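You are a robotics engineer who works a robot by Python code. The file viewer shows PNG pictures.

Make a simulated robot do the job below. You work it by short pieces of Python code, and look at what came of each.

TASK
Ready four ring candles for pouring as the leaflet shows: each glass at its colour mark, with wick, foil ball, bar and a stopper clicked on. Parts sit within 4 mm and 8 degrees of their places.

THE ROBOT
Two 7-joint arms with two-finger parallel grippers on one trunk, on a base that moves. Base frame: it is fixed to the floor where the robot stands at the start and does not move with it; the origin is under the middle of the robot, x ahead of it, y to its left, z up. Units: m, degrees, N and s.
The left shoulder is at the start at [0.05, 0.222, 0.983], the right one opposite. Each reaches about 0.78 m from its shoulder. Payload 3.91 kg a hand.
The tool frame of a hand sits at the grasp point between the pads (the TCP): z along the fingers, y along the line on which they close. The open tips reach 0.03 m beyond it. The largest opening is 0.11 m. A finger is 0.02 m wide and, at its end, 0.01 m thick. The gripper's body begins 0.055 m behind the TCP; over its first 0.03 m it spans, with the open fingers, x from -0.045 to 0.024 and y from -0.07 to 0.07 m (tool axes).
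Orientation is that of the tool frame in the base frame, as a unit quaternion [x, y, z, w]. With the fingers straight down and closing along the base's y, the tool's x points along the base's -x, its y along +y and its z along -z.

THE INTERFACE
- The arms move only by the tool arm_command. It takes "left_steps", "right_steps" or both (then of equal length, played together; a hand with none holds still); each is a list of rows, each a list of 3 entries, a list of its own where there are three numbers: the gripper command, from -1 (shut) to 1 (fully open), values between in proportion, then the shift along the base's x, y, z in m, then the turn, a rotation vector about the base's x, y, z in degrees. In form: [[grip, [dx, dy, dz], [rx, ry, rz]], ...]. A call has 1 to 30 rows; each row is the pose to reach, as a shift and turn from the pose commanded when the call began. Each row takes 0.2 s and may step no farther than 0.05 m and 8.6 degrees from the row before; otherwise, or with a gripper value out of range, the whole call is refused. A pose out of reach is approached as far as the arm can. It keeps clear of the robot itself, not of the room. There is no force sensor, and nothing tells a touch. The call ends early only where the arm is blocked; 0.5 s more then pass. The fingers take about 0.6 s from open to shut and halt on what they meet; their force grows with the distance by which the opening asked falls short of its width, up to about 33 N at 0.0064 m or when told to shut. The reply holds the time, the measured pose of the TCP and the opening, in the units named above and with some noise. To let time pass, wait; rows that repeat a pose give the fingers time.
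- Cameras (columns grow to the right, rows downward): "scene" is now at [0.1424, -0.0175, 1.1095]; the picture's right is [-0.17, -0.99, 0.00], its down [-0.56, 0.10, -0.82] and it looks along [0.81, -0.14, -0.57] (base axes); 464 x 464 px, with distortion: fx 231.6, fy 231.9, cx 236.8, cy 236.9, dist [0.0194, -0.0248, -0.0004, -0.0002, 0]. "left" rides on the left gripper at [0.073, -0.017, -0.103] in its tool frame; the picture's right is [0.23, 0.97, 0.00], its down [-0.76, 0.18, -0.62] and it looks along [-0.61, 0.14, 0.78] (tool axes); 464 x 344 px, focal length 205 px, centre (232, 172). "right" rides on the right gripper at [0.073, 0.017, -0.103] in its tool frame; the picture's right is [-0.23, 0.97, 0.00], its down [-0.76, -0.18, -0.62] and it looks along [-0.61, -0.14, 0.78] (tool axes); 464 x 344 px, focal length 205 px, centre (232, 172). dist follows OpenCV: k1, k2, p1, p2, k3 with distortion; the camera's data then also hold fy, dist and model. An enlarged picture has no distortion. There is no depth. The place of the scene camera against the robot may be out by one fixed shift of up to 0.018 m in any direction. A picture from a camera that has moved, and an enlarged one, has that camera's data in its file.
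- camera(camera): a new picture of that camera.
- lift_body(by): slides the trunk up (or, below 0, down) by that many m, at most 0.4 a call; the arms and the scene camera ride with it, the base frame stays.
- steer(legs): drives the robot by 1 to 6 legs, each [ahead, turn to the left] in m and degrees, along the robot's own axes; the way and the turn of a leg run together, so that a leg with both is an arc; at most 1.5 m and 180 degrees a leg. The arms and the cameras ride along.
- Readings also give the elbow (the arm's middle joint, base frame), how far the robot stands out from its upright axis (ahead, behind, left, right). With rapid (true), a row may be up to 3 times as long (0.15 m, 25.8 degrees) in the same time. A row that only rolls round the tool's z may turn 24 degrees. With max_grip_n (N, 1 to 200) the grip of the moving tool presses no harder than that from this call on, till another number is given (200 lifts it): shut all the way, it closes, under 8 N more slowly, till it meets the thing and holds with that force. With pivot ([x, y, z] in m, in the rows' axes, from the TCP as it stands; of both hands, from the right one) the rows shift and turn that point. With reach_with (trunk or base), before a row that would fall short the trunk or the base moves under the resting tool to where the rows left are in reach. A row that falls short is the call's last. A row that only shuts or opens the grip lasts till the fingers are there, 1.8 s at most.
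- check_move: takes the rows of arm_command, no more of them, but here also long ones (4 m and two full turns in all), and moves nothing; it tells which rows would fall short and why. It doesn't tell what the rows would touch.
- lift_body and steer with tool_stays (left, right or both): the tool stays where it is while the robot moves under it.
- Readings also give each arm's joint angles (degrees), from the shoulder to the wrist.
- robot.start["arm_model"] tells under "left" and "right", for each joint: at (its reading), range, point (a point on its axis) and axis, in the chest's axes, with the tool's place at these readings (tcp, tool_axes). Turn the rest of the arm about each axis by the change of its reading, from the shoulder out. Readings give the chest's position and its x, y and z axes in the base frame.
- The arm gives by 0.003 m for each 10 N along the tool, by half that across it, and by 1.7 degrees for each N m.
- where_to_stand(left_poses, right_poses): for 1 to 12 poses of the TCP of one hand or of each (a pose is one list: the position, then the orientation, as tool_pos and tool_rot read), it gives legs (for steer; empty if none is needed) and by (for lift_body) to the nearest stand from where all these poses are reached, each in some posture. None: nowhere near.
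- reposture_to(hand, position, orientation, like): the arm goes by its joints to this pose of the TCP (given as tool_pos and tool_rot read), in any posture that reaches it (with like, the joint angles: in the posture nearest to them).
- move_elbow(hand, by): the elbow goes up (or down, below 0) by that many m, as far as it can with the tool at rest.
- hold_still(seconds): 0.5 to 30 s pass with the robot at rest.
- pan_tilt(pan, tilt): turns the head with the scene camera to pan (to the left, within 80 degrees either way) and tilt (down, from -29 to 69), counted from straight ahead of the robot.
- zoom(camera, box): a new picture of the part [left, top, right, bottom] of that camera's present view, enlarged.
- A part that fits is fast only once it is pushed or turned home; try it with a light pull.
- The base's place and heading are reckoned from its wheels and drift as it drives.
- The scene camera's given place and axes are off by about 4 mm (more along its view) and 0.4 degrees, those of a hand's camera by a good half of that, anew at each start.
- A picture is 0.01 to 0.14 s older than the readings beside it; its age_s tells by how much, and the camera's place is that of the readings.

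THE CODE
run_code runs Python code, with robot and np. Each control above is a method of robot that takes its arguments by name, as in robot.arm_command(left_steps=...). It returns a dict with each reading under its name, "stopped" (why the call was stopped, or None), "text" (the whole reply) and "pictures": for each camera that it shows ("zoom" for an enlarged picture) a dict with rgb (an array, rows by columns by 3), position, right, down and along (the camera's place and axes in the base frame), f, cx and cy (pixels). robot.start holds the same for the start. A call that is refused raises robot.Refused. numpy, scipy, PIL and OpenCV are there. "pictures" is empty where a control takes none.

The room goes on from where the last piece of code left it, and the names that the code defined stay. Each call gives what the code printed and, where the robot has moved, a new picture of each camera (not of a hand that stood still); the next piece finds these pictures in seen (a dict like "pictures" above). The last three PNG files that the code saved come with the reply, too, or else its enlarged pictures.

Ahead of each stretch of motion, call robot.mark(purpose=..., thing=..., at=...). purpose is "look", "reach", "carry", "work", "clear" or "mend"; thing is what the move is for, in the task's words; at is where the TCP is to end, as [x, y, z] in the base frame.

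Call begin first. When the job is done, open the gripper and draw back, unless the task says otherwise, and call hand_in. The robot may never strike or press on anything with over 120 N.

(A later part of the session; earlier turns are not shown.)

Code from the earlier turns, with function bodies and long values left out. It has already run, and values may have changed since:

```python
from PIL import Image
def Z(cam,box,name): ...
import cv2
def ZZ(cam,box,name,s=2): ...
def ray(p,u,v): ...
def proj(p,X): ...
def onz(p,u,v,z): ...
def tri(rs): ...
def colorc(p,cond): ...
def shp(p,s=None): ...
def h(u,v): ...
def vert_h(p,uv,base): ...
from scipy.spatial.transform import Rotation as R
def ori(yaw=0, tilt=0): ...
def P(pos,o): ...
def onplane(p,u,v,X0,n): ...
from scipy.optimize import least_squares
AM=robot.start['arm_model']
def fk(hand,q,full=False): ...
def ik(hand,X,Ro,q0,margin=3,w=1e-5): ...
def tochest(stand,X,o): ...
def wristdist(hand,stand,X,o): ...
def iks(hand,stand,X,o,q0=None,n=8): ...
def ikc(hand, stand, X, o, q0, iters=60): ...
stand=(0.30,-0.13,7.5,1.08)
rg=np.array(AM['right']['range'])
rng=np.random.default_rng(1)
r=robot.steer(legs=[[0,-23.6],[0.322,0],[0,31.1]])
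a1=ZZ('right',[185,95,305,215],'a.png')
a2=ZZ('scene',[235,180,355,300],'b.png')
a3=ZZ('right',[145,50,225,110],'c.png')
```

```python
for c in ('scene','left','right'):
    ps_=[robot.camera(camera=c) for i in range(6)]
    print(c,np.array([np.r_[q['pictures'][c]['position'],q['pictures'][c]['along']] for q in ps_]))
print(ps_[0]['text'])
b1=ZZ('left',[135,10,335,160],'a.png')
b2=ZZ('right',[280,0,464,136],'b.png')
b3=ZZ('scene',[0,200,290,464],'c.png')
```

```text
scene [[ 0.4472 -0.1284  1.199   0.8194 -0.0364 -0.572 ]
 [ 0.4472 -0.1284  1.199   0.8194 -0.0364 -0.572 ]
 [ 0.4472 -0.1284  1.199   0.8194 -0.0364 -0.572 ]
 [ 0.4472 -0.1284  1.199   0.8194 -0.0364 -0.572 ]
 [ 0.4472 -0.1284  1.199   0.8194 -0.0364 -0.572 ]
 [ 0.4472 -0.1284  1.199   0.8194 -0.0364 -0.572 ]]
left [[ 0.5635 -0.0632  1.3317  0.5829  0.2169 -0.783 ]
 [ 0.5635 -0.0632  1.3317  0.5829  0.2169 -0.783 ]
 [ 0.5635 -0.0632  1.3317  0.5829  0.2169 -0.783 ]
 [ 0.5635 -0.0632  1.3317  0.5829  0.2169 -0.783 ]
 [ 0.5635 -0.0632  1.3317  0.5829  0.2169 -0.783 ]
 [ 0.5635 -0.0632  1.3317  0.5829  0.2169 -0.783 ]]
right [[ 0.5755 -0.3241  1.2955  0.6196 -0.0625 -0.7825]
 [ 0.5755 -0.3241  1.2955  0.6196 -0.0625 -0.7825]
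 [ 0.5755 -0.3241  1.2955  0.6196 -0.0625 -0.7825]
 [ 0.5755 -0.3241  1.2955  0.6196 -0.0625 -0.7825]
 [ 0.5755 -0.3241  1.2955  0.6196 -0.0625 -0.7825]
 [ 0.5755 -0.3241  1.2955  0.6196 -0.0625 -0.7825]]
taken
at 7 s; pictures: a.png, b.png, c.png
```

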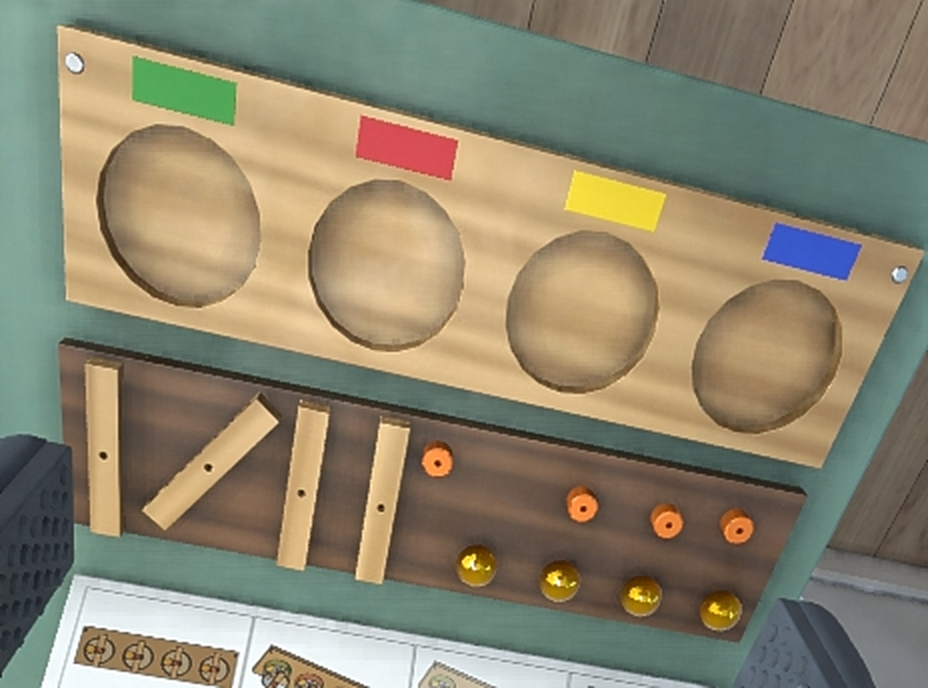

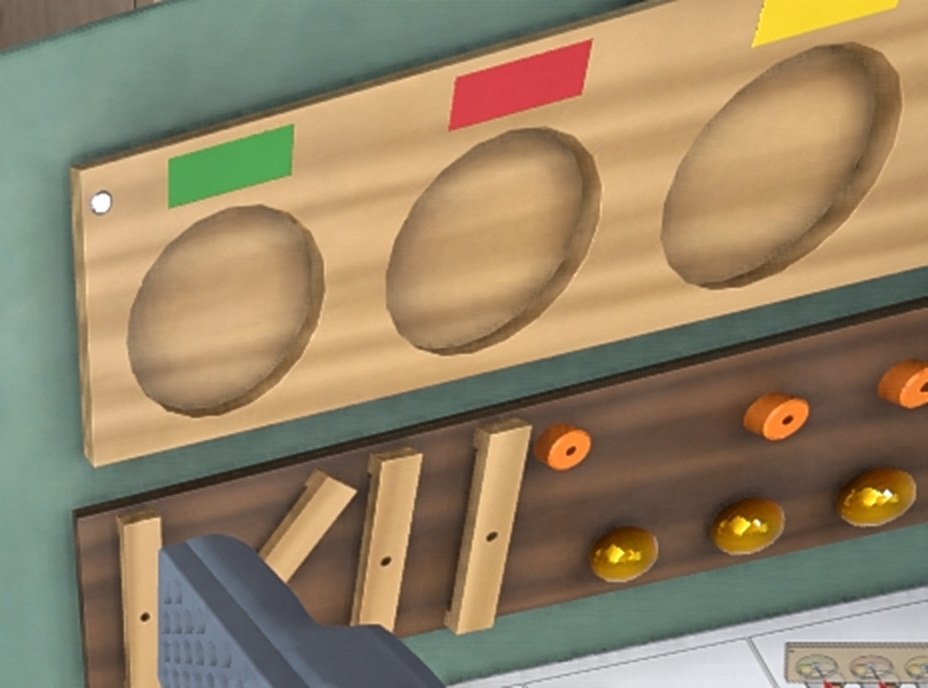

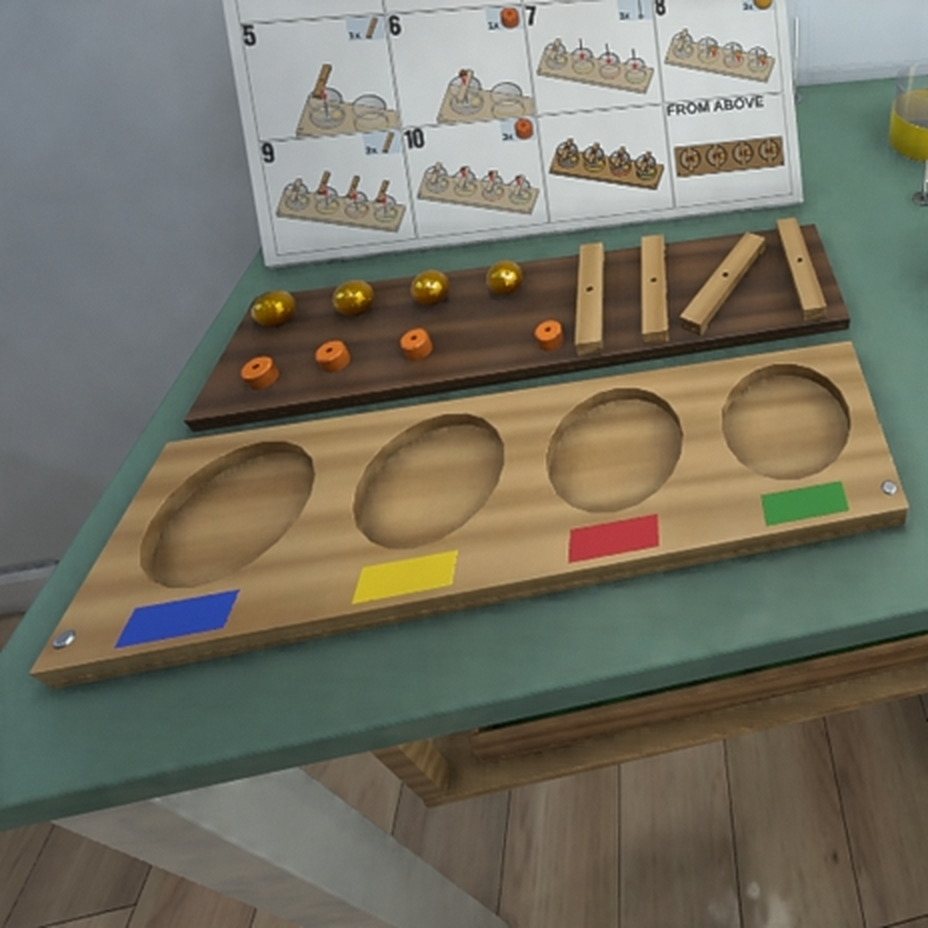

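```python
CAL={c:np.zeros(6) for c in ('scene','left','right')}   # t (camera axes), w (camera axes)
def camR(p):
    Rm=np.array([p['right'],p['down'],p['along']],float).T
    u,s,vt=np.linalg.svd(Rm); return u@vt
def cor(p,cal=None):
    c=(cal or CAL)[p['cam']]; Rm=p['R0']; q=dict(p)
    q['position']=p['p0']+Rm@c[:3]; Rn=Rm@R.from_rotvec(c[3:]).as_matrix()
    q['right'],q['down'],q['along']=Rn.T
    return q
def tag(p,cam):
    p=dict(p); p['cam']=cam; p['R0']=camR(p); p['p0']=np.array(p['position'],float); return cor(p)
def full(cam): return tag(robot.camera(camera=cam)['pictures'][cam],cam)
def zoomat(cam,X,w=78,base=None,name=None,s=2):
    base=base or full(cam); u,v=proj(cor(base),X); H=base['rgb'].shape[0]; hh=int(round(w*H/464))
    if not(0<=u<464 and 0<=v<H): return None
    l=int(np.clip(round(u-w/2),0,464-w)); t=int(np.clip(round(v-hh/2),0,H-hh))
    p=tag(robot.zoom(camera=cam,box=[l,t,l+w,t+hh])['pictures']['zoom'],cam)
    if name: save(p,name,s)
    return p
def save(p,name,s=2,pts=None,lines=None):
    im=cv2.resize(p['rgb'],None,fx=s,fy=s,interpolation=cv2.INTER_CUBIC) if s!=1 else p['rgb'].copy()
    q=cor(p) if 'cam' in p else p
    for X in (pts if pts is not None else []):
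        u,v=(proj(q,X)+.5)*s-.5
        if abs(u)<5000 and abs(v)<5000: cv2.drawMarker(im,(int(round(u)),int(round(v))),(255,0,255),cv2.MARKER_CROSS,9,1)
    for L in (lines or []):
        uv=(proj(q,L)+.5)*s-.5
        for u,v in uv:
            if abs(u)<5000 and abs(v)<5000: cv2.circle(im,(int(round(u*16)),int(round(v*16))),12,(255,0,255),-1,cv2.LINE_AA,4)
    if name: Image.fromarray(im).save(name)
    return im
def circ(c,rad,z=None,n=48):
    a=np.linspace(0,2*np.pi,n,endpoint=False); return np.c_[c[0]+rad*np.cos(a),c[1]+rad*np.sin(a),np.full(n,c[2] if z is None else z)]
def rect(p,X,half=0.03,res=0.0001):
    # top view of the horizontal plane through X; rows = -x, cols = -y
    n=int(half/res); g=np.arange(-n,n+1)*res
    PX=np.stack(np.broadcast_arrays(X[0]-g[:,None],X[1]-g[None,:],X[2]),-1)
    uv=proj(cor(p),PX).astype(np.float32)
    return cv2.remap(p['rgb'],uv[...,0],uv[...,1],cv2.INTER_LINEAR),PX
MC={'blue':lambda r,g,b:b-r,'yel':lambda r,g,b:(r+g)/2-b*1.6,'red':lambda r,g,b:r-g*1.4,'green':lambda r,g,b:g-r}
def blob(score,thr,ctr=None,amin=30):
    n,l,st,c=cv2.connectedComponentsWithStats((score>thr).astype(np.uint8))
    ctr=np.array(score.shape[::-1])/2 if ctr is None else ctr
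    ids=[i for i in range(1,n) if st[i,4]>amin]
    if not ids: return None
    i=min(ids,key=lambda i:np.linalg.norm(c[i]-ctr)); return l==i
def findmark(p,k,X):
    im,PX=rect(p,X,0.035,0.0002); f=im.astype(float); sc=cv2.GaussianBlur(MC[k](f[...,0],f[...,1],f[...,2]),(0,0),1)
    valid=im.sum(2)>0
    hi=np.percentile(sc[valid],96); lo=np.median(sc[valid]); m=blob(np.where(valid,sc,lo),(hi+lo)/2,amin=2000)
    if m is None: return None,0
    return PX[m].mean(0),m.sum()*0.04
def findhole(p,X,half=0.008):
    im,PX=rect(p,X,half,0.0001); sc=cv2.GaussianBlur(im[...,0].astype(float),(0,0),1.5)
    bh=cv2.morphologyEx(sc,cv2.MORPH_BLACKHAT,cv2.getStructuringElement(cv2.MORPH_ELLIPSE,(61,61)))
    m=blob(bh,bh[20:-20,20:-20].max()*0.5,amin=300)
    if m is None: return None,0
    return PX[m].mean(0),2*np.sqrt(m.sum()/np.pi)*0.1
B={c:full(c) for c in CAL}
b1=tag(b1,'left');b2=tag(b2,'right');b3=tag(b3,'scene')
guess={'blue':((812,251),None,(178,618)),'yel':((616,201),None,(406,577)),'red':((407,148),(520,85),(614,539)),'green':((184,91),(231,166),(804,503)),
 'bar0':((381,508),(491,537),(590,289)),'bar1':((301,493),(385,561),(653,280)),'bar2':((208,467),None,(725,275)),'bar3':((103,455),(145,617),(800,260)),
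 'st0':((739,531),None,(257,367)),'st1':((668,525),None,(330,351)),'st2':((583,509),(787,419),(415,339)),'st3':((437,464),(571,451),(548,330))}
OBS=[]  # (pic, landmark, uv)
LM={}
for k,g in guess.items():
    X,_=tri([ray(p,*h(*uv)) for p,uv in zip((b1,b2,b3),g) if uv]); LM[k]=X; out=[]
    for p,uv in zip((b1,b2,b3),g):
        if not uv: continue
        Xg=onz(p,*h(*uv),X[2]); z=zoomat(p['cam'],Xg,base=B[p['cam']])
        Xf,sz=findmark(z,k,Xg) if k in MC else findhole(z,Xg)
        OBS.append((z,k,proj(cor(z),Xf))); out.append((p['cam'],(1000*(Xf-Xg))[:2].round(1).tolist(),round(sz,1)))
    print(k,X,out)
save(B['scene'],'a.png',1)
```

```text
blue [0.588  0.1273 0.8551] [('left', [0.5, 0.2], np.float64(642.4)), ('scene', [-0.1, -0.4], np.float64(669.0))]
yel [0.6023 0.0351 0.85  ] [('left', [0.4, -0.0], np.float64(668.6)), ('scene', [0.3, 0.0], np.float64(692.4))]
red [ 0.6159 -0.0598  0.8455] [('left', [0.3, -0.0], np.float64(674.9)), ('right', [0.3, -0.2], np.float64(682.9)), ('scene', [0.5, -0.1], np.float64(703.5))]
green [ 0.6297 -0.1558  0.8448] [('left', [0.2, 0.2], np.float64(668.8)), ('right', [0.3, -0.3], np.float64(674.7)), ('scene', [-0.0, -0.5], np.float64(699.9))]
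bar0 [ 0.7782 -0.0203  0.8527] [('left', [0.1, 0.1], np.float64(4.2)), ('right', [-0.1, 0.3], np.float64(4.2)), ('scene', [-0.3, 0.0], np.float64(4.3))]
bar1 [ 0.7852 -0.063   0.8521] [('left', [0.2, 0.3], np.float64(4.1)), ('right', [0.4, 0.6], np.float64(4.2)), ('scene', [-0.1, -0.5], np.float64(4.3))]
bar2 [ 0.7889 -0.1125  0.8527] [('left', [0.3, 0.4], np.float64(4.2)), ('scene', [0.1, -0.4], np.float64(4.1))]
bar3 [ 0.8014 -0.1664  0.8513] [('left', [0.3, 0.2], np.float64(4.2)), ('right', [0.0, 0.2], np.float64(4.1)), ('scene', [0.0, 0.4], np.float64(4.3))]
st0 [0.7199 0.167  0.8588] [('left', [0.0, 0.5], np.float64(3.6)), ('scene', [0.3, 0.9], np.float64(3.6))]
st1 [0.7305 0.1294 0.8581] [('left', [0.2, 0.8], np.float64(3.5)), ('scene', [0.6, 0.7], np.float64(3.6))]
st2 [0.7394 0.0826 0.854 ] [('left', [0.0, 0.3], np.float64(3.6)), ('right', [0.5, 0.6], np.float64(3.6)), ('scene', [0.7, 1.0], np.float64(3.7))]
st3 [0.7437 0.0002 0.8531] [('left', [-0.3, 0.3], np.float64(3.6)), ('right', [0.0, 0.0], np.float64(3.6)), ('scene', [0.2, 0.0], np.float64(3.7))]
at 7 s; pictures: a.png
```

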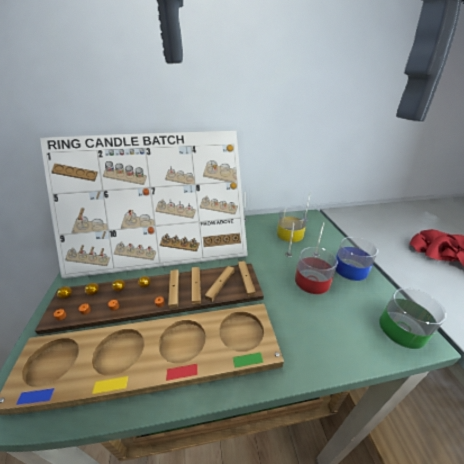

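```python
a1=tag(a1,'right');a2=tag(a2,'scene')
wg={'wA':((547,341),(570,467),(416,576),(457,331)),'wB':((406,349),(407,473),(626,576),(687,331)),'wC':((396,601),None,(543,307),(583,91)),'wD':((729,581),None,(75,307),(78,94))}
for k,(rf,rt,sf,st) in wg.items():
    LM[k+'f'],e=tri([ray(a1,*h(*rf)),ray(a2,*h(*sf))]); print(k,LM[k+'f'],e)
    if rt: LM[k+'t'],e=tri([ray(a1,*h(*rt)),ray(a2,*h(*st))]); print(LM[k+'t'],e)
def sheet(pics,name,cols=2,s=1):
    ims=[p if isinstance(p,np.ndarray) else save(p,None,s) for p in pics]
    H=max(i.shape[0] for i in ims);W=max(i.shape[1] for i in ims);rows=-(-len(ims)//cols)
    out=np.zeros((rows*H,cols*W,3),np.uint8)
    for n,i in enumerate(ims): out[n//cols*H:n//cols*H+i.shape[0],n%cols*W:n%cols*W+i.shape[1]]=i
    Image.fromarray(out).save(name)
wr=zoomat('right',(LM['wAf']+LM['wBt'])/2,name='a.png')
wl=zoomat('left',(LM['wAf']+LM['wAt'])/2,name='b.png')
ws=zoomat('scene',(LM['wAf']+LM['wBt'])/2,name='c.png')
```

```text
wA [ 0.8937 -0.2798  0.8281] [0.0012770441132296776, 0.0012770441132296635]
[ 0.8948 -0.2803  0.9206] [0.0012075740239789138, 0.0012075740239788858]
wB [ 0.8901 -0.3473  0.8291] [0.000818466205626599, 0.0008184662056265105]
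[ 0.8903 -0.3478  0.9214] [0.0013801764905749937, 0.0013801764905751876]
wC [ 1.0618 -0.3697  0.828 ] [0.0005993377782591982, 0.0005993377782593443]
wD [ 1.0655 -0.1815  0.8297] [0.0018314057353693595, 0.0018314057353692116]
at 7 s; pictures: a.png, b.png, c.png
```

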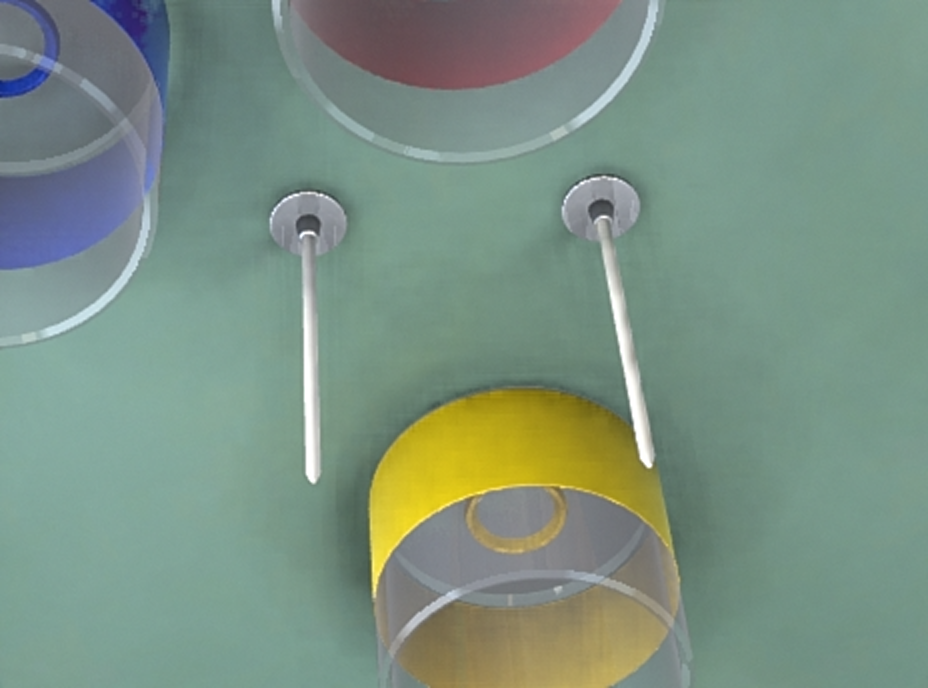

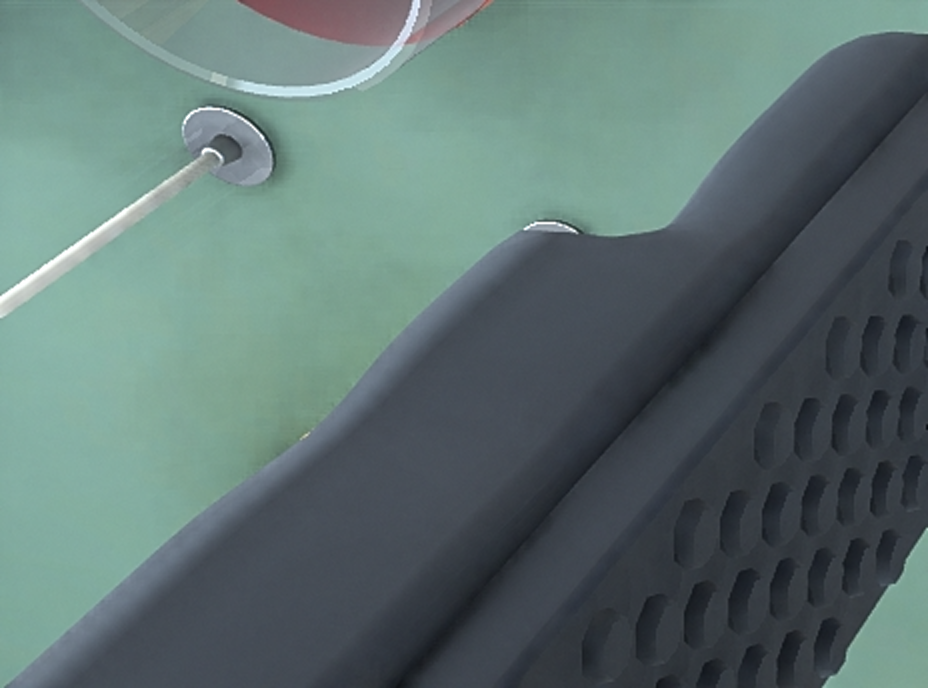

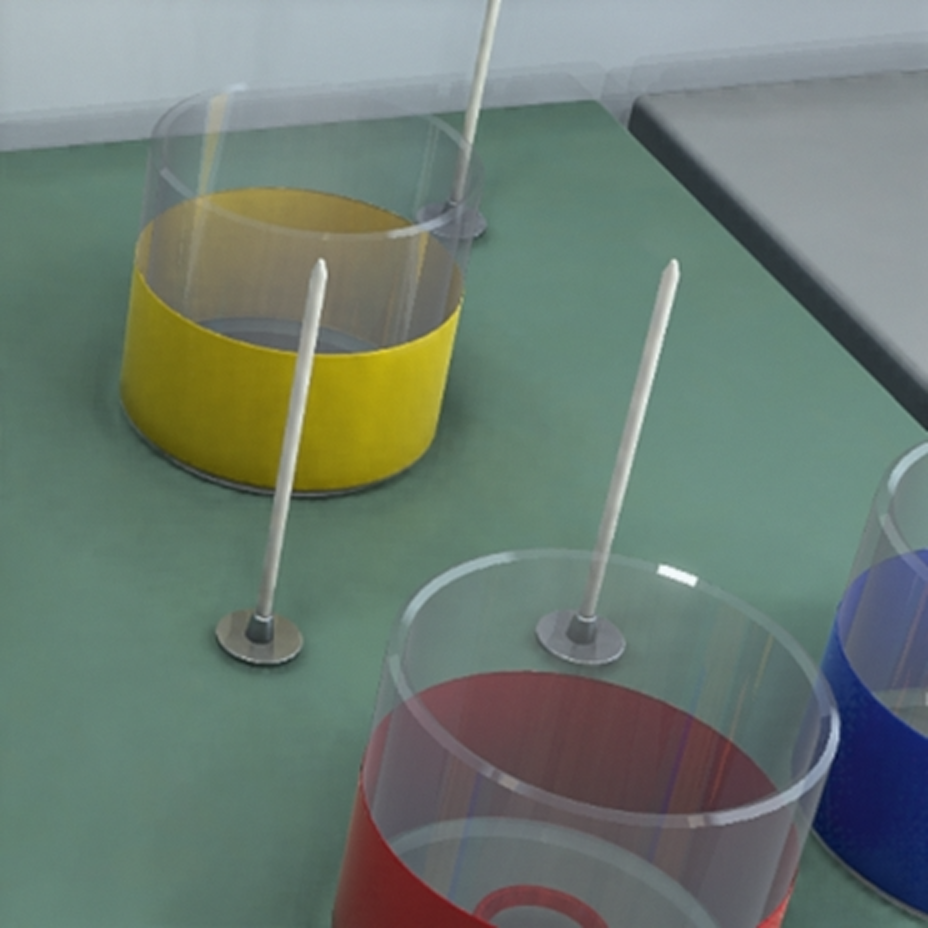

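```python
def addo(p,k,u,v): OBS.append((p,k,np.array(h(u,v))))
addo(wr,'wBf',308.5,222.5);addo(wr,'wAf',601,207.5);addo(wr,'wBt',313,482);addo(wr,'wAt',649,466)
addo(wl,'wBf',228,146)
addo(ws,'wAf',259.5,636);addo(ws,'wBf',581,636.5);addo(ws,'wAt',322,260);addo(ws,'wBt',675,260)
addo(a1,'wCf',396,601);addo(a2,'wCf',543,307);addo(a2,'wCt',583,91);addo(a2,'wDt',78,94);addo(a1,'wDf',729,582);addo(a2,'wDf',75,307)
LM['wCt']=LM['wCf']+[0,0,.092];LM['wDt']=LM['wDf']+[0,0,.092]
SAMEZ=[['blue','yel','red','green'],['bar0','bar1','bar2','bar3'],['st0','st1','st2','st3'],['wAf','wBf','wCf','wDf'],['wAt','wBt','wCt','wDt']]
VERT=[('wAf','wAt'),('wBf','wBt'),('wCf','wCt'),('wDf','wDt')]
TOOLOBS=[]
def bundle(verbose=True):
    keys=sorted({k for _,k,_ in OBS}); cams=list(CAL)
    pics={id(p):p for p,_,_ in OBS}
    def unpack(x): return {c:x[6*i:6*i+6] for i,c in enumerate(cams)},{k:x[18+3*i:21+3*i] for i,k in enumerate(keys)}
    def res(x,raw=False):
        cal,L=unpack(x); r=[]; cp={i:cor(p,cal) for i,p in pics.items()}
        for p,k,uv in OBS:
            q=cp[id(p)]; dist=np.linalg.norm(L[k]-q['position'])
            e=(proj(q,L[k])-uv)/p['f']*((L[k]-q['position'])@q['along'])
            r.append(e*1000 if raw else e/(0.0002+0.0004*dist))
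        if raw: return r
        for p,Xw,uv in TOOLOBS:
            q=cor(p,cal); r.append((proj(q,Xw)-uv)/p['f']*0.14/0.0003)
        r.append(cal['scene']/np.r_[.01,.01,.01,.007,.007,.007])
        for c in ('left','right'): r.append(cal[c]/np.r_[.002,.002,.003,.004,.004,.004])
        for g in SAMEZ:
            zs=np.array([L[k][2] for k in g if k in L]); r.append((zs-zs.mean())/0.0002)
        for a,b in VERT: r.append((L[a]-L[b])[:2]/0.0003)
        return np.concatenate(r)
    x0=np.concatenate([CAL[c] for c in cams]+[LM[k] for k in keys])
    s=least_squares(res,x0,x_scale=0.001,loss='soft_l1',f_scale=2.0,max_nfev=25); cal,L=unpack(s.x)
    for c in cams: CAL[c]=cal[c].copy()
    for k in keys: LM[k]=L[k].copy()
    sd=np.sqrt(np.diag(np.linalg.inv(s.jac.T@s.jac)))
    if verbose:
        for i,c in enumerate(cams): print(c,(CAL[c][:3]*1000).round(1),np.degrees(CAL[c][3:]).round(2),'sd',(sd[6*i:6*i+3]*1000).round(1),np.degrees(sd[6*i+3:6*i+6]).round(2))
        for i,k in enumerate(keys): print(k,LM[k],(sd[18+3*i:21+3*i]*1000).round(1))
        rr=res(s.x,True); print('rms mm',np.sqrt(np.mean(np.square(rr))),[(p['cam'],k,e.round(1).tolist()) for (p,k,_),e in zip(OBS,rr) if np.abs(e).max()>0.6])
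bundle()
```

```text
scene [4.5 2.6 5.8] [ 0.27 -0.05 -0.15] sd [1.9 2.8 2.3] [0.15 0.16 0.12]
left [ 0.2 -0.2 -2.2] [0.07 0.06 0.12] sd [1.9 1.7 2.3] [0.19 0.16 0.15]
right [0.3 0.2 1.6] [-0.18 -0.05 -0.01] sd [2.  1.7 2.3] [0.18 0.15 0.14]
bar0 [ 0.7789 -0.0223  0.8523] [3.7 2.9 6.3]
bar1 [ 0.7857 -0.0651  0.8523] [3.7 2.5 6.3]
bar2 [ 0.7887 -0.1149  0.8523] [3.8 2.1 6.3]
bar3 [ 0.8012 -0.1679  0.8523] [3.9 1.8 6.3]
blue [0.5903 0.1283 0.8466] [2.3 4.5 6.3]
green [ 0.6302 -0.1579  0.8466] [2.4 1.8 6.3]
red [ 0.617  -0.0625  0.8466] [2.3 2.4 6.3]
st0 [0.723  0.1681 0.8526] [3.3 5.2 6.4]
st1 [0.7336 0.1297 0.8526] [3.4 4.7 6.4]
st2 [0.7411 0.0812 0.8526] [3.4 4.1 6.4]
st3 [ 0.7445 -0.002   0.8526] [3.4 3.1 6.4]
wAf [ 0.8936 -0.2813  0.8307] [5.1 2.1 6.8]
wAt [ 0.8937 -0.2814  0.9223] [5.1 2.1 5.7]
wBf [ 0.8907 -0.3483  0.8307] [5.1 2.7 6.8]
wBt [ 0.8908 -0.3483  0.9224] [5.1 2.7 5.7]
wCf [ 1.0611 -0.3704  0.8307] [7.4 3.1 6.8]
wCt [ 1.0612 -0.3703  0.9224] [7.4 3.1 5.7]
wDf [ 1.0665 -0.1836  0.8307] [7.4 2.2 6.8]
wDt [ 1.0665 -0.1835  0.9223] [7.4 2.2 5.7]
yel [0.6036 0.033  0.8466] [2.3 3.4 6.3]
rms mm 0.11768159111610453 []
at 7 s; pictures: none, as the robot has not moved
```

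```python
e1=tag(ZZ('right',[270,130,390,220],'a.png'),'right')
e2=tag(ZZ('scene',[130,115,290,275],'b.png'),'scene')
e3=tag(ZZ('scene',[20,115,180,285],'c.png'),'scene')
```

```text
at 7 s; pictures: a.png, b.png, c.png
```

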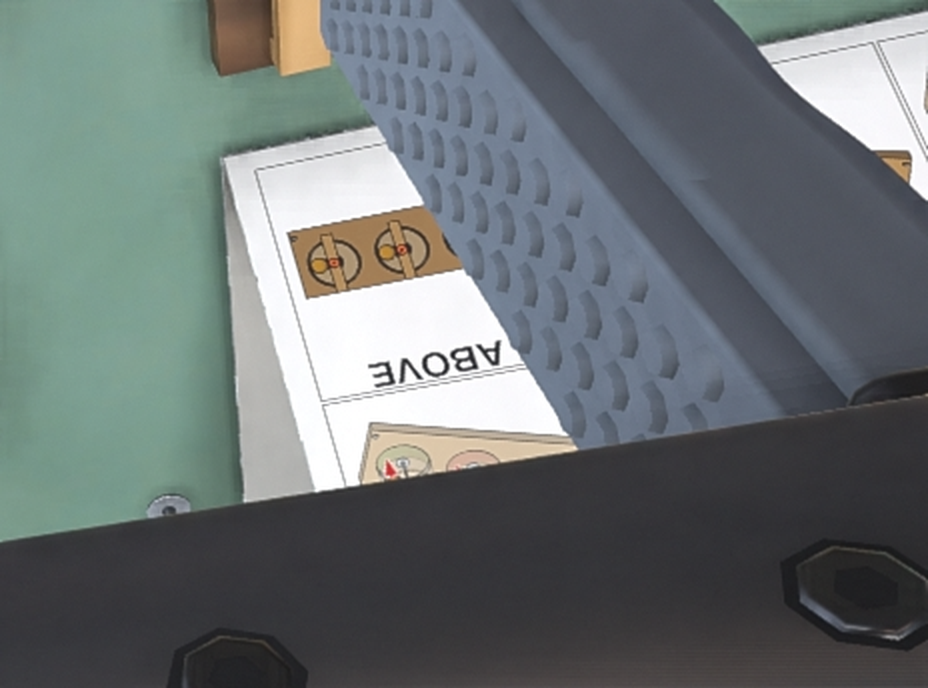

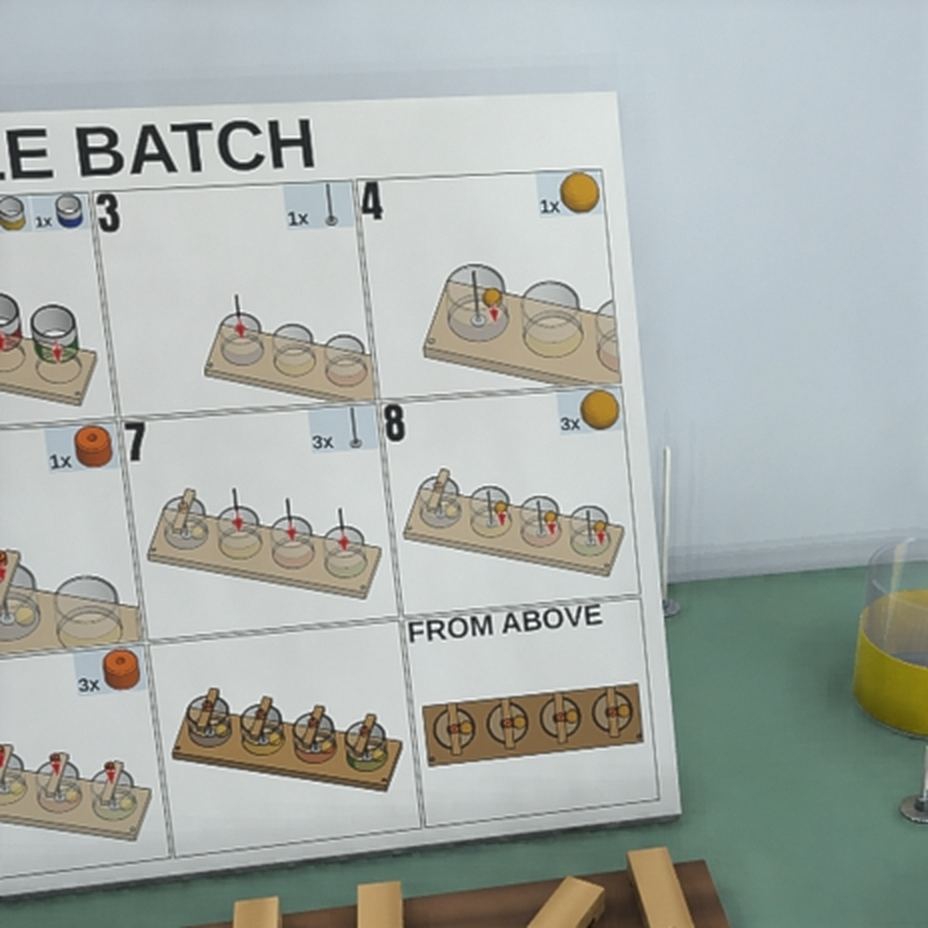

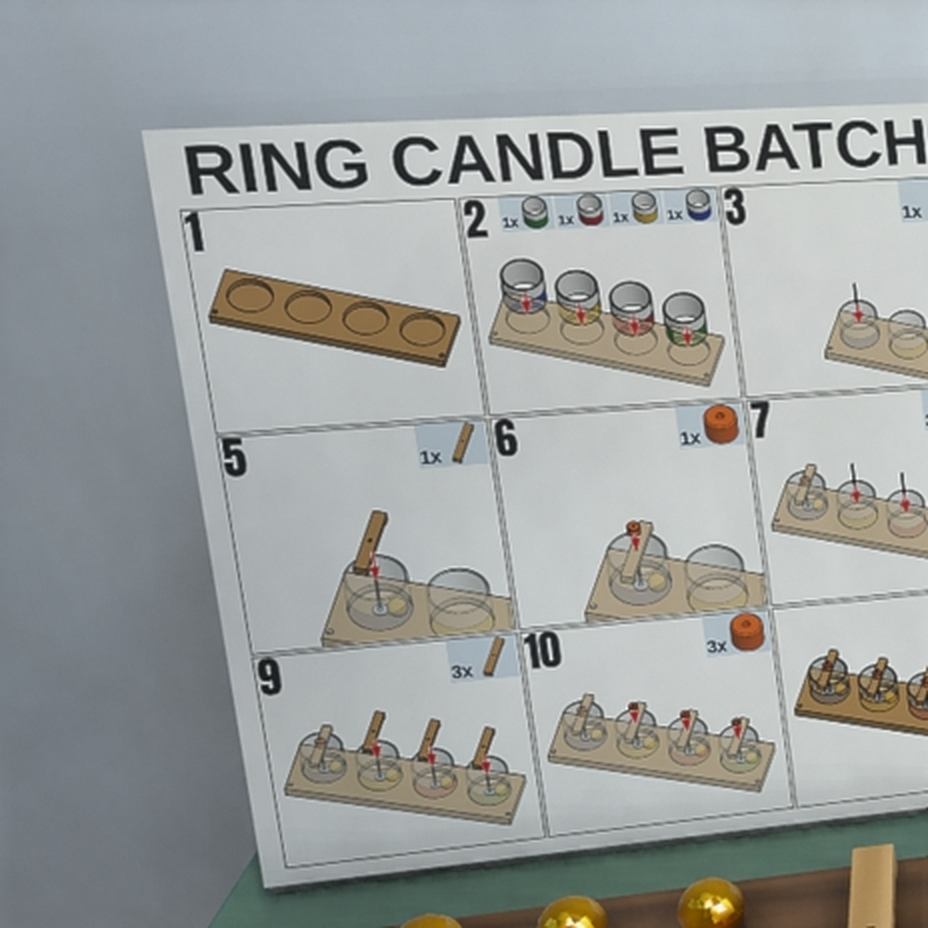

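```python
zt=0.830
print('BR',tri([ray(e1,*h(222,158)),ray(e2,*h(680,813))]))
print('side',onz(e1,*h(224,170),zt),onz(e1,*h(236,380),zt),onz(e1,*h(244,500),zt))
print('panel corner',tri([ray(e1,*h(255,169)),ray(e2,*h(660,800))]),tri([ray(e1,*h(322,401)),ray(e2,*h(640,599))]))
BRl=onz(e2,*h(680,813),zt+.003); BLl=onz(e3,*h(265,886),zt+.003); print(BRl,BLl)
ul=(BRl-BLl)/np.linalg.norm(BRl-BLl)
TR=onplane(e2,*h(616,92),BRl,ul); TL=onplane(e3,*h(142,129),BLl,ul); print(TR,TL)
a2=cor(a2)
print('wall',onz(a2,*h(85,275),zt),onz(a2,*h(635,228),zt))
def fitcirc(P):
    P=np.array(P)[:,:2]; A=np.c_[2*P,np.ones(len(P))]; s=np.linalg.lstsq(A,(P**2).sum(1),rcond=None)[0]
    r=np.sqrt(s[2]+s[:2]@s[:2]); return s[:2],r,np.std(np.linalg.norm(P-s[:2],axis=1))
a3=tag(a3,'right')
GL={'green':np.array([0.668,-0.435,zt]),'red':np.array([0.795,-0.312,zt]),'blue':np.array([0.823,-0.415,zt]),'yel':np.array([0.975,-0.305,zt])}
def gl_lines(c): return [circ(c,0.036,c[2]),circ(c,0.036,c[2]+0.058),circ(c,0.012,c[2]+0.005,24)]
GZ={}
for k,c in GL.items():
    for cam in ('right','scene'):
        GZ[k,cam]=zoomat(cam,c+[0,0,.03],w=90 if k=='green' else 78,base=B[cam])
sheet([save(GZ[k,'right'],None,1,lines=gl_lines(GL[k])) for k in GL],'a.png')
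sheet([save(GZ[k,'scene'],None,1,lines=gl_lines(GL[k])) for k in GL],'b.png')
fa=zoomat('scene',onplane(e2,*h(535,722),BRl,np.cross(ul,TR-BRl)),name='c.png')
```

```text
BR (array([ 0.8908, -0.1781,  0.8333]), [0.0005231860645917066, 0.0005231860645919102])
side [ 0.8978 -0.1763  0.83  ] [ 0.9977 -0.1621  0.83  ] [ 1.0654 -0.152   0.83  ]
panel corner (array([ 0.8909, -0.1692,  0.841 ]), [3.951215213274607e-05, 3.9512152132382386e-05]) (array([ 0.9345, -0.1624,  0.913 ]), [0.0001055402638013434, 0.00010554026380172402])
[ 0.8919 -0.1778  0.833 ] [0.832  0.2317 0.833 ]
[ 1.037  -0.1566  1.0889] [0.9782 0.2531 1.0895]
wall [ 1.0944 -0.19    0.83  ] [ 1.126  -0.4295  0.83  ]
at 7 s; pictures: a.png, b.png, c.png
```

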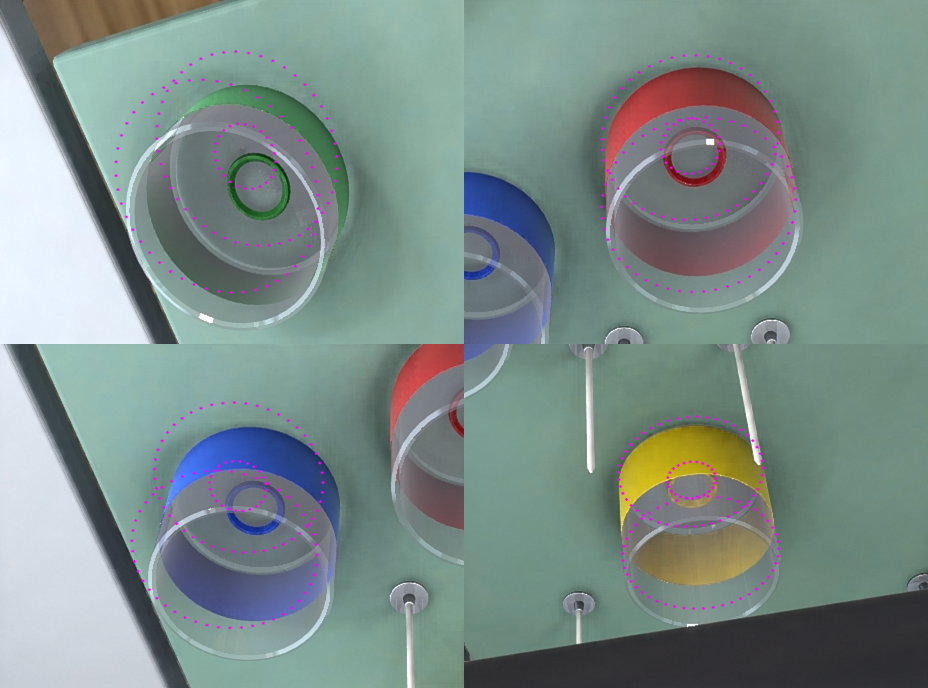

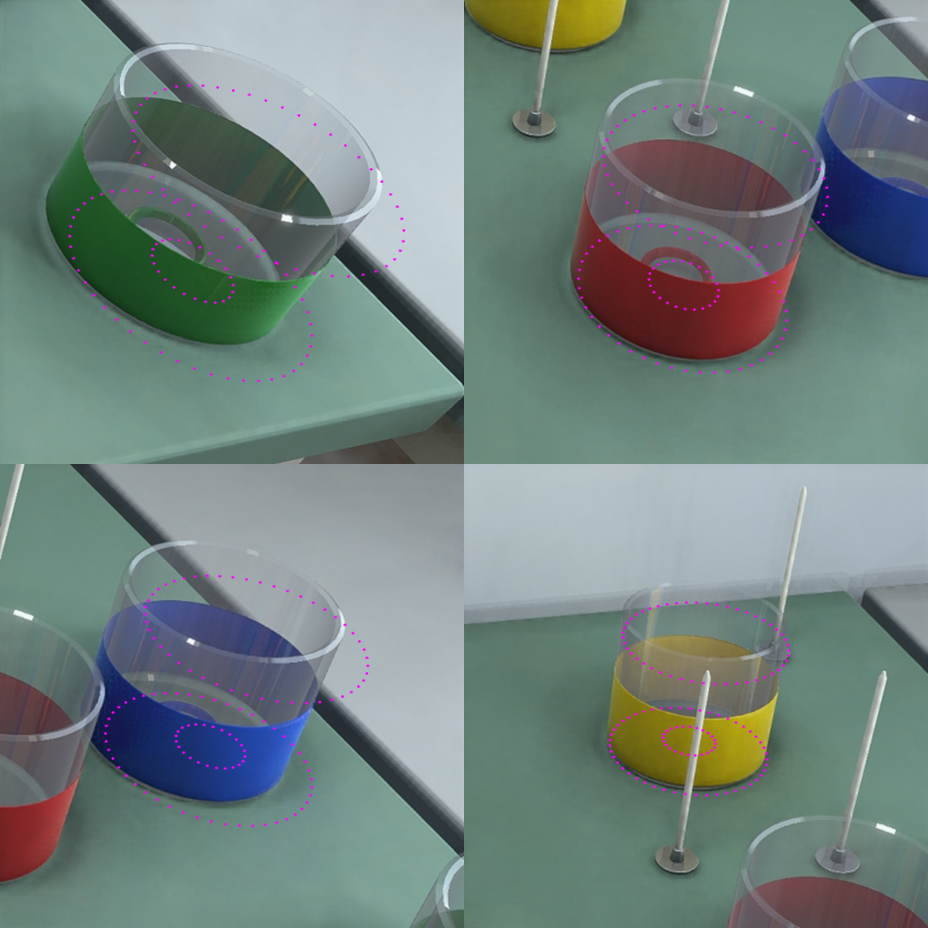

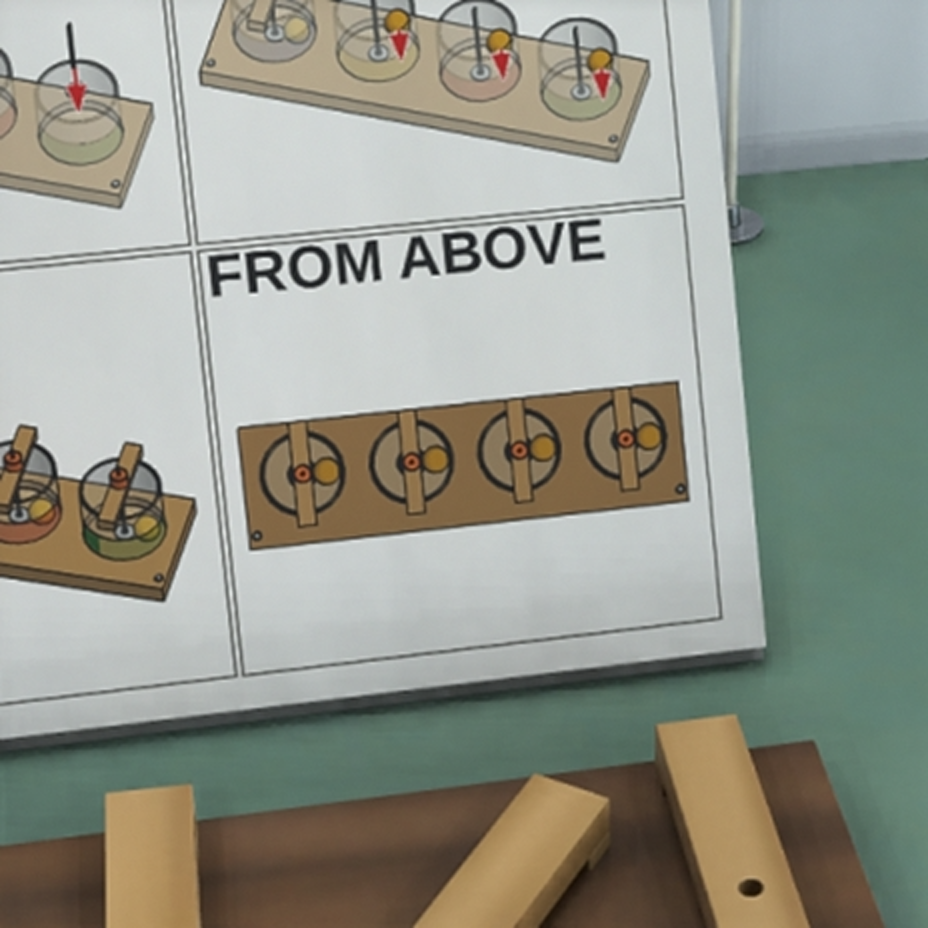

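```python
from scipy.ndimage import map_coordinates, gaussian_filter
def edges(p,P3,T3,score,rng=6,sign=0,sig=1.0):
    """P3 points, T3 outward directions (3D). returns matched uv, normal, strength"""
    q=cor(p); uv=proj(q,P3); tg=np.gradient(uv,axis=0); n=np.c_[tg[:,1],-tg[:,0]]; n/=np.linalg.norm(n,axis=1)[:,None]+1e-12
    s=np.sign(((proj(q,P3+T3*1e-4)-uv)*n).sum(1)); n*=s[:,None]
    sc=gaussian_filter(score,sig); d=np.arange(-rng,rng+.01,.25)
    S=uv[:,None,:]+d[None,:,None]*n[:,None,:]
    val=map_coordinates(sc,[S[...,1],S[...,0]],order=1,cval=np.nan); g=np.gradient(val,axis=1)*4
    g=np.abs(g) if sign==0 else sign*g
    ok=~np.isnan(g).any(1); g=np.nan_to_num(g); i=g.argmax(1); ok&=(i>0)&(i<len(d)-1)
    return uv+d[i][:,None]*n,n,g[np.arange(len(i)),i]*ok
def arc(c,rad,z,a0,a1,n=40):
    a=np.radians(np.linspace(a0,a1,n)); D=np.c_[np.cos(a),np.sin(a),0*a]
    return np.array([c[0],c[1],z])+rad*D,D
def az(p,c): d=cor(p)['position']-np.array([c[0],c[1],0]); return np.degrees(np.arctan2(d[1],d[0]))
def fitcurves(curves,x0,rngs=(10,5,3),prior=None,verbose=False):
    # curves: list of (pic, fun(x)->(P3,T3), score, sign)
    x=np.array(x0,float)
    for rg_ in rngs:
        ms=[]
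        for p,fun,sc,sg in curves:
            m,n,st=edges(p,*fun(x),sc,rg_,sg); w=(st>0.35*np.percentile(st,70))&(st>0); ms.append((cor(p),fun,m,n,w))
        def res(y):
            r=[((proj(q,fun(y)[0])-m)*n).sum(1)[w] for q,fun,m,n,w in ms]
            if prior is not None: r.append((y-np.array(x0))/np.array(prior))
            return np.concatenate(r)
        s=least_squares(res,x,x_scale=0.001,loss='cauchy',f_scale=max(.5,rg_/5)); x=s.x
    if verbose: print('med px',np.median(np.abs(s.fun)).round(2),len(s.fun))
    return x
def sat(p,k):
    f=p['rgb'].astype(float); r,g,b=f[...,0],f[...,1],f[...,2]; t=r+g+b+30
    return {'green':g-(r+b)/2,'red':r-(g+b)/2,'blue':b-(r+g)/2,'yel':(r+g)/2-b}[k]/t*255
def gray(p): return p['rgb'].astype(float).mean(2)
up=np.array([0,0,1.])
def bandcurves(p,k,c):
    a=az(p,c); sc=sat(p,k)
    return [(p,lambda x:(arc(x,x[2],x[3],a-70,a+70)),sc,-1),
            (p,lambda x:(arc(x,x[2],x[4],a-70,a+70)),sc,+1)]
init={'green':(0.681,-0.426),'red':(0.801,-0.311),'blue':(0.832,-0.406),'yel':(0.983,-0.305)}
GF={}
for k in GL:
    cs=bandcurves(GZ[k,'right'],k,init[k])+bandcurves(GZ[k,'scene'],k,init[k])
    GF[k]=fitcurves(cs,[*init[k],0.036,0.832,0.865],rngs=(14,8,4,3),verbose=True); print(k,GF[k])
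def gl2(x): return [circ(x,x[2],x[3]),circ(x,x[2],x[4]),circ(x,x[2],0.830+0.064),circ(x,0.012,0.836,24)]
sheet([save(GZ[k,'right'],None,1,lines=gl2(GF[k])) for k in GL],'a.png')
sheet([save(GZ[k,'scene'],None,1,lines=gl2(GF[k])) for k in GL],'b.png')
```

```text
med px 0.23 160
green [ 0.6797 -0.4326  0.0363  0.8318  0.8677]
med px 0.24 159
red [ 0.7998 -0.3105  0.0363  0.8318  0.8678]
med px 0.23 153
blue [ 0.834  -0.4095  0.0362  0.8317  0.8678]
med px 0.24 153
yel [ 0.9791 -0.3048  0.0361  0.8319  0.8679]
at 7 s; pictures: a.png, b.png
```

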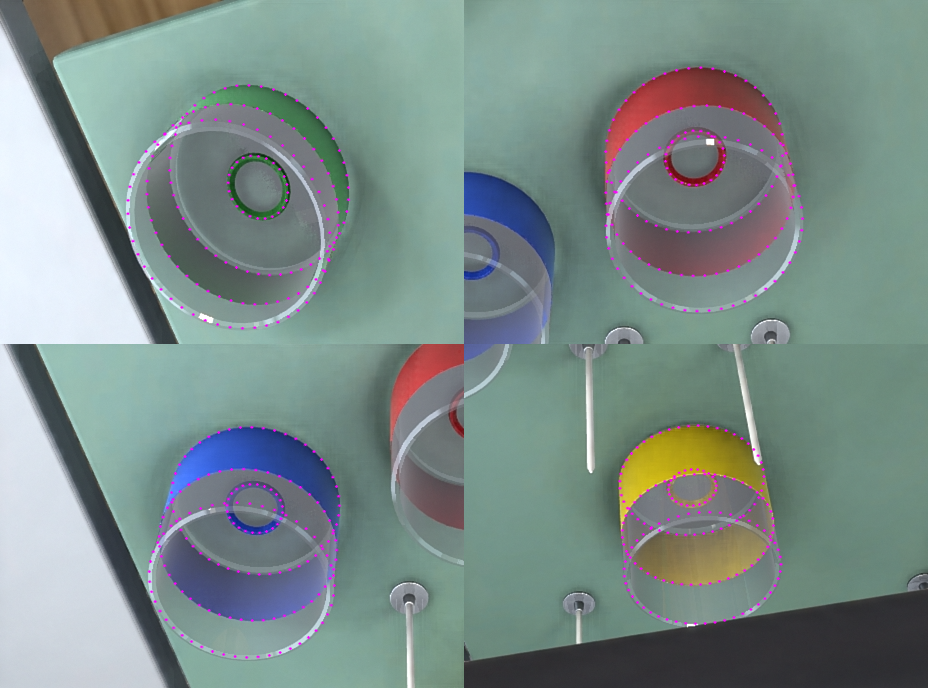

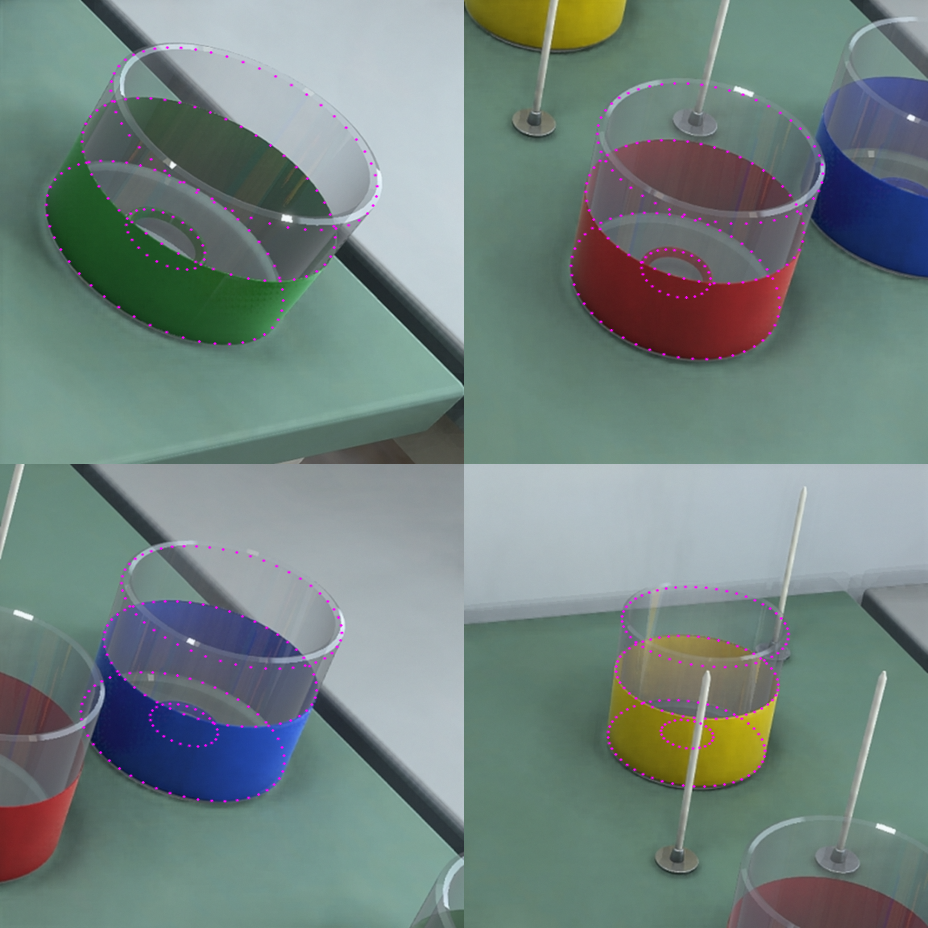

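```python
uL=(LM['blue']-LM['green']); uL[2]=0; pitch=np.linalg.norm(uL)/3; uL/=np.linalg.norm(uL); uF=np.array([uL[1],-uL[0],0]); print(uL,uF,pitch,np.degrees(np.arctan2(uF[1],uF[0])))
RZ={};RF={}
for k in ('blue','yel','red','green'):
    c=LM[k]+uF*0.0485; cs=[]
    for cam in ('left','scene','right'):
        if cam=='right' and k in('blue',): continue
        p=zoomat(cam,c,base=B[cam],w=78); RZ[k,cam]=p
        cs.append((p,lambda x:arc(x,x[2],x[3],0,355,72),gray(p),+1))
    RF[k]=fitcurves(cs,[c[0],c[1],0.038,c[2]],rngs=(8,5,3),verbose=True); print(k,RF[k],(RF[k][:2]-LM[k][:2])@uF[:2],(RF[k][:2]-LM[k][:2])@uL[:2])
sheet([save(RZ[k,'left'],None,1,lines=[circ(RF[k],RF[k][2],RF[k][3])]) for k in RF],'a.png')
sheet([save(RZ[k,'scene'],None,1,lines=[circ(RF[k],RF[k][2],RF[k][3]),circ(RF[k],RF[k][2],RF[k][3]-0.012)]) for k in RF],'b.png')
x=GF['green']
save(GZ['green','right'],'c.png',2,lines=[circ(x,.036,.896),circ(x,.0335,.896),circ(x,0.013,0.836,24),circ(x,0.0095,0.834,24)])
```

```text
[-0.1382  0.9904  0.    ] [0.9904 0.1382 0.    ] 0.09634050133394277 7.943273295628263
med px 0.29 141
blue [0.6399 0.135  0.037  0.8462] 0.050013656595960375 -0.00021498535126085152
med px 0.41 213
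yel [0.6531 0.0396 0.0369 0.8465] 0.04991712854124812 -0.0002658592551708262
med px 0.43 214
red [ 0.6665 -0.0557  0.0369  0.8462] 0.04996857939430245 -0.00013028083323887526
med px 0.29 214
green [ 0.6798 -0.1511  0.037   0.8461] 0.050059274623218845 -6.973261104803547e-05
at 7 s; pictures: a.png, b.png, c.png
```

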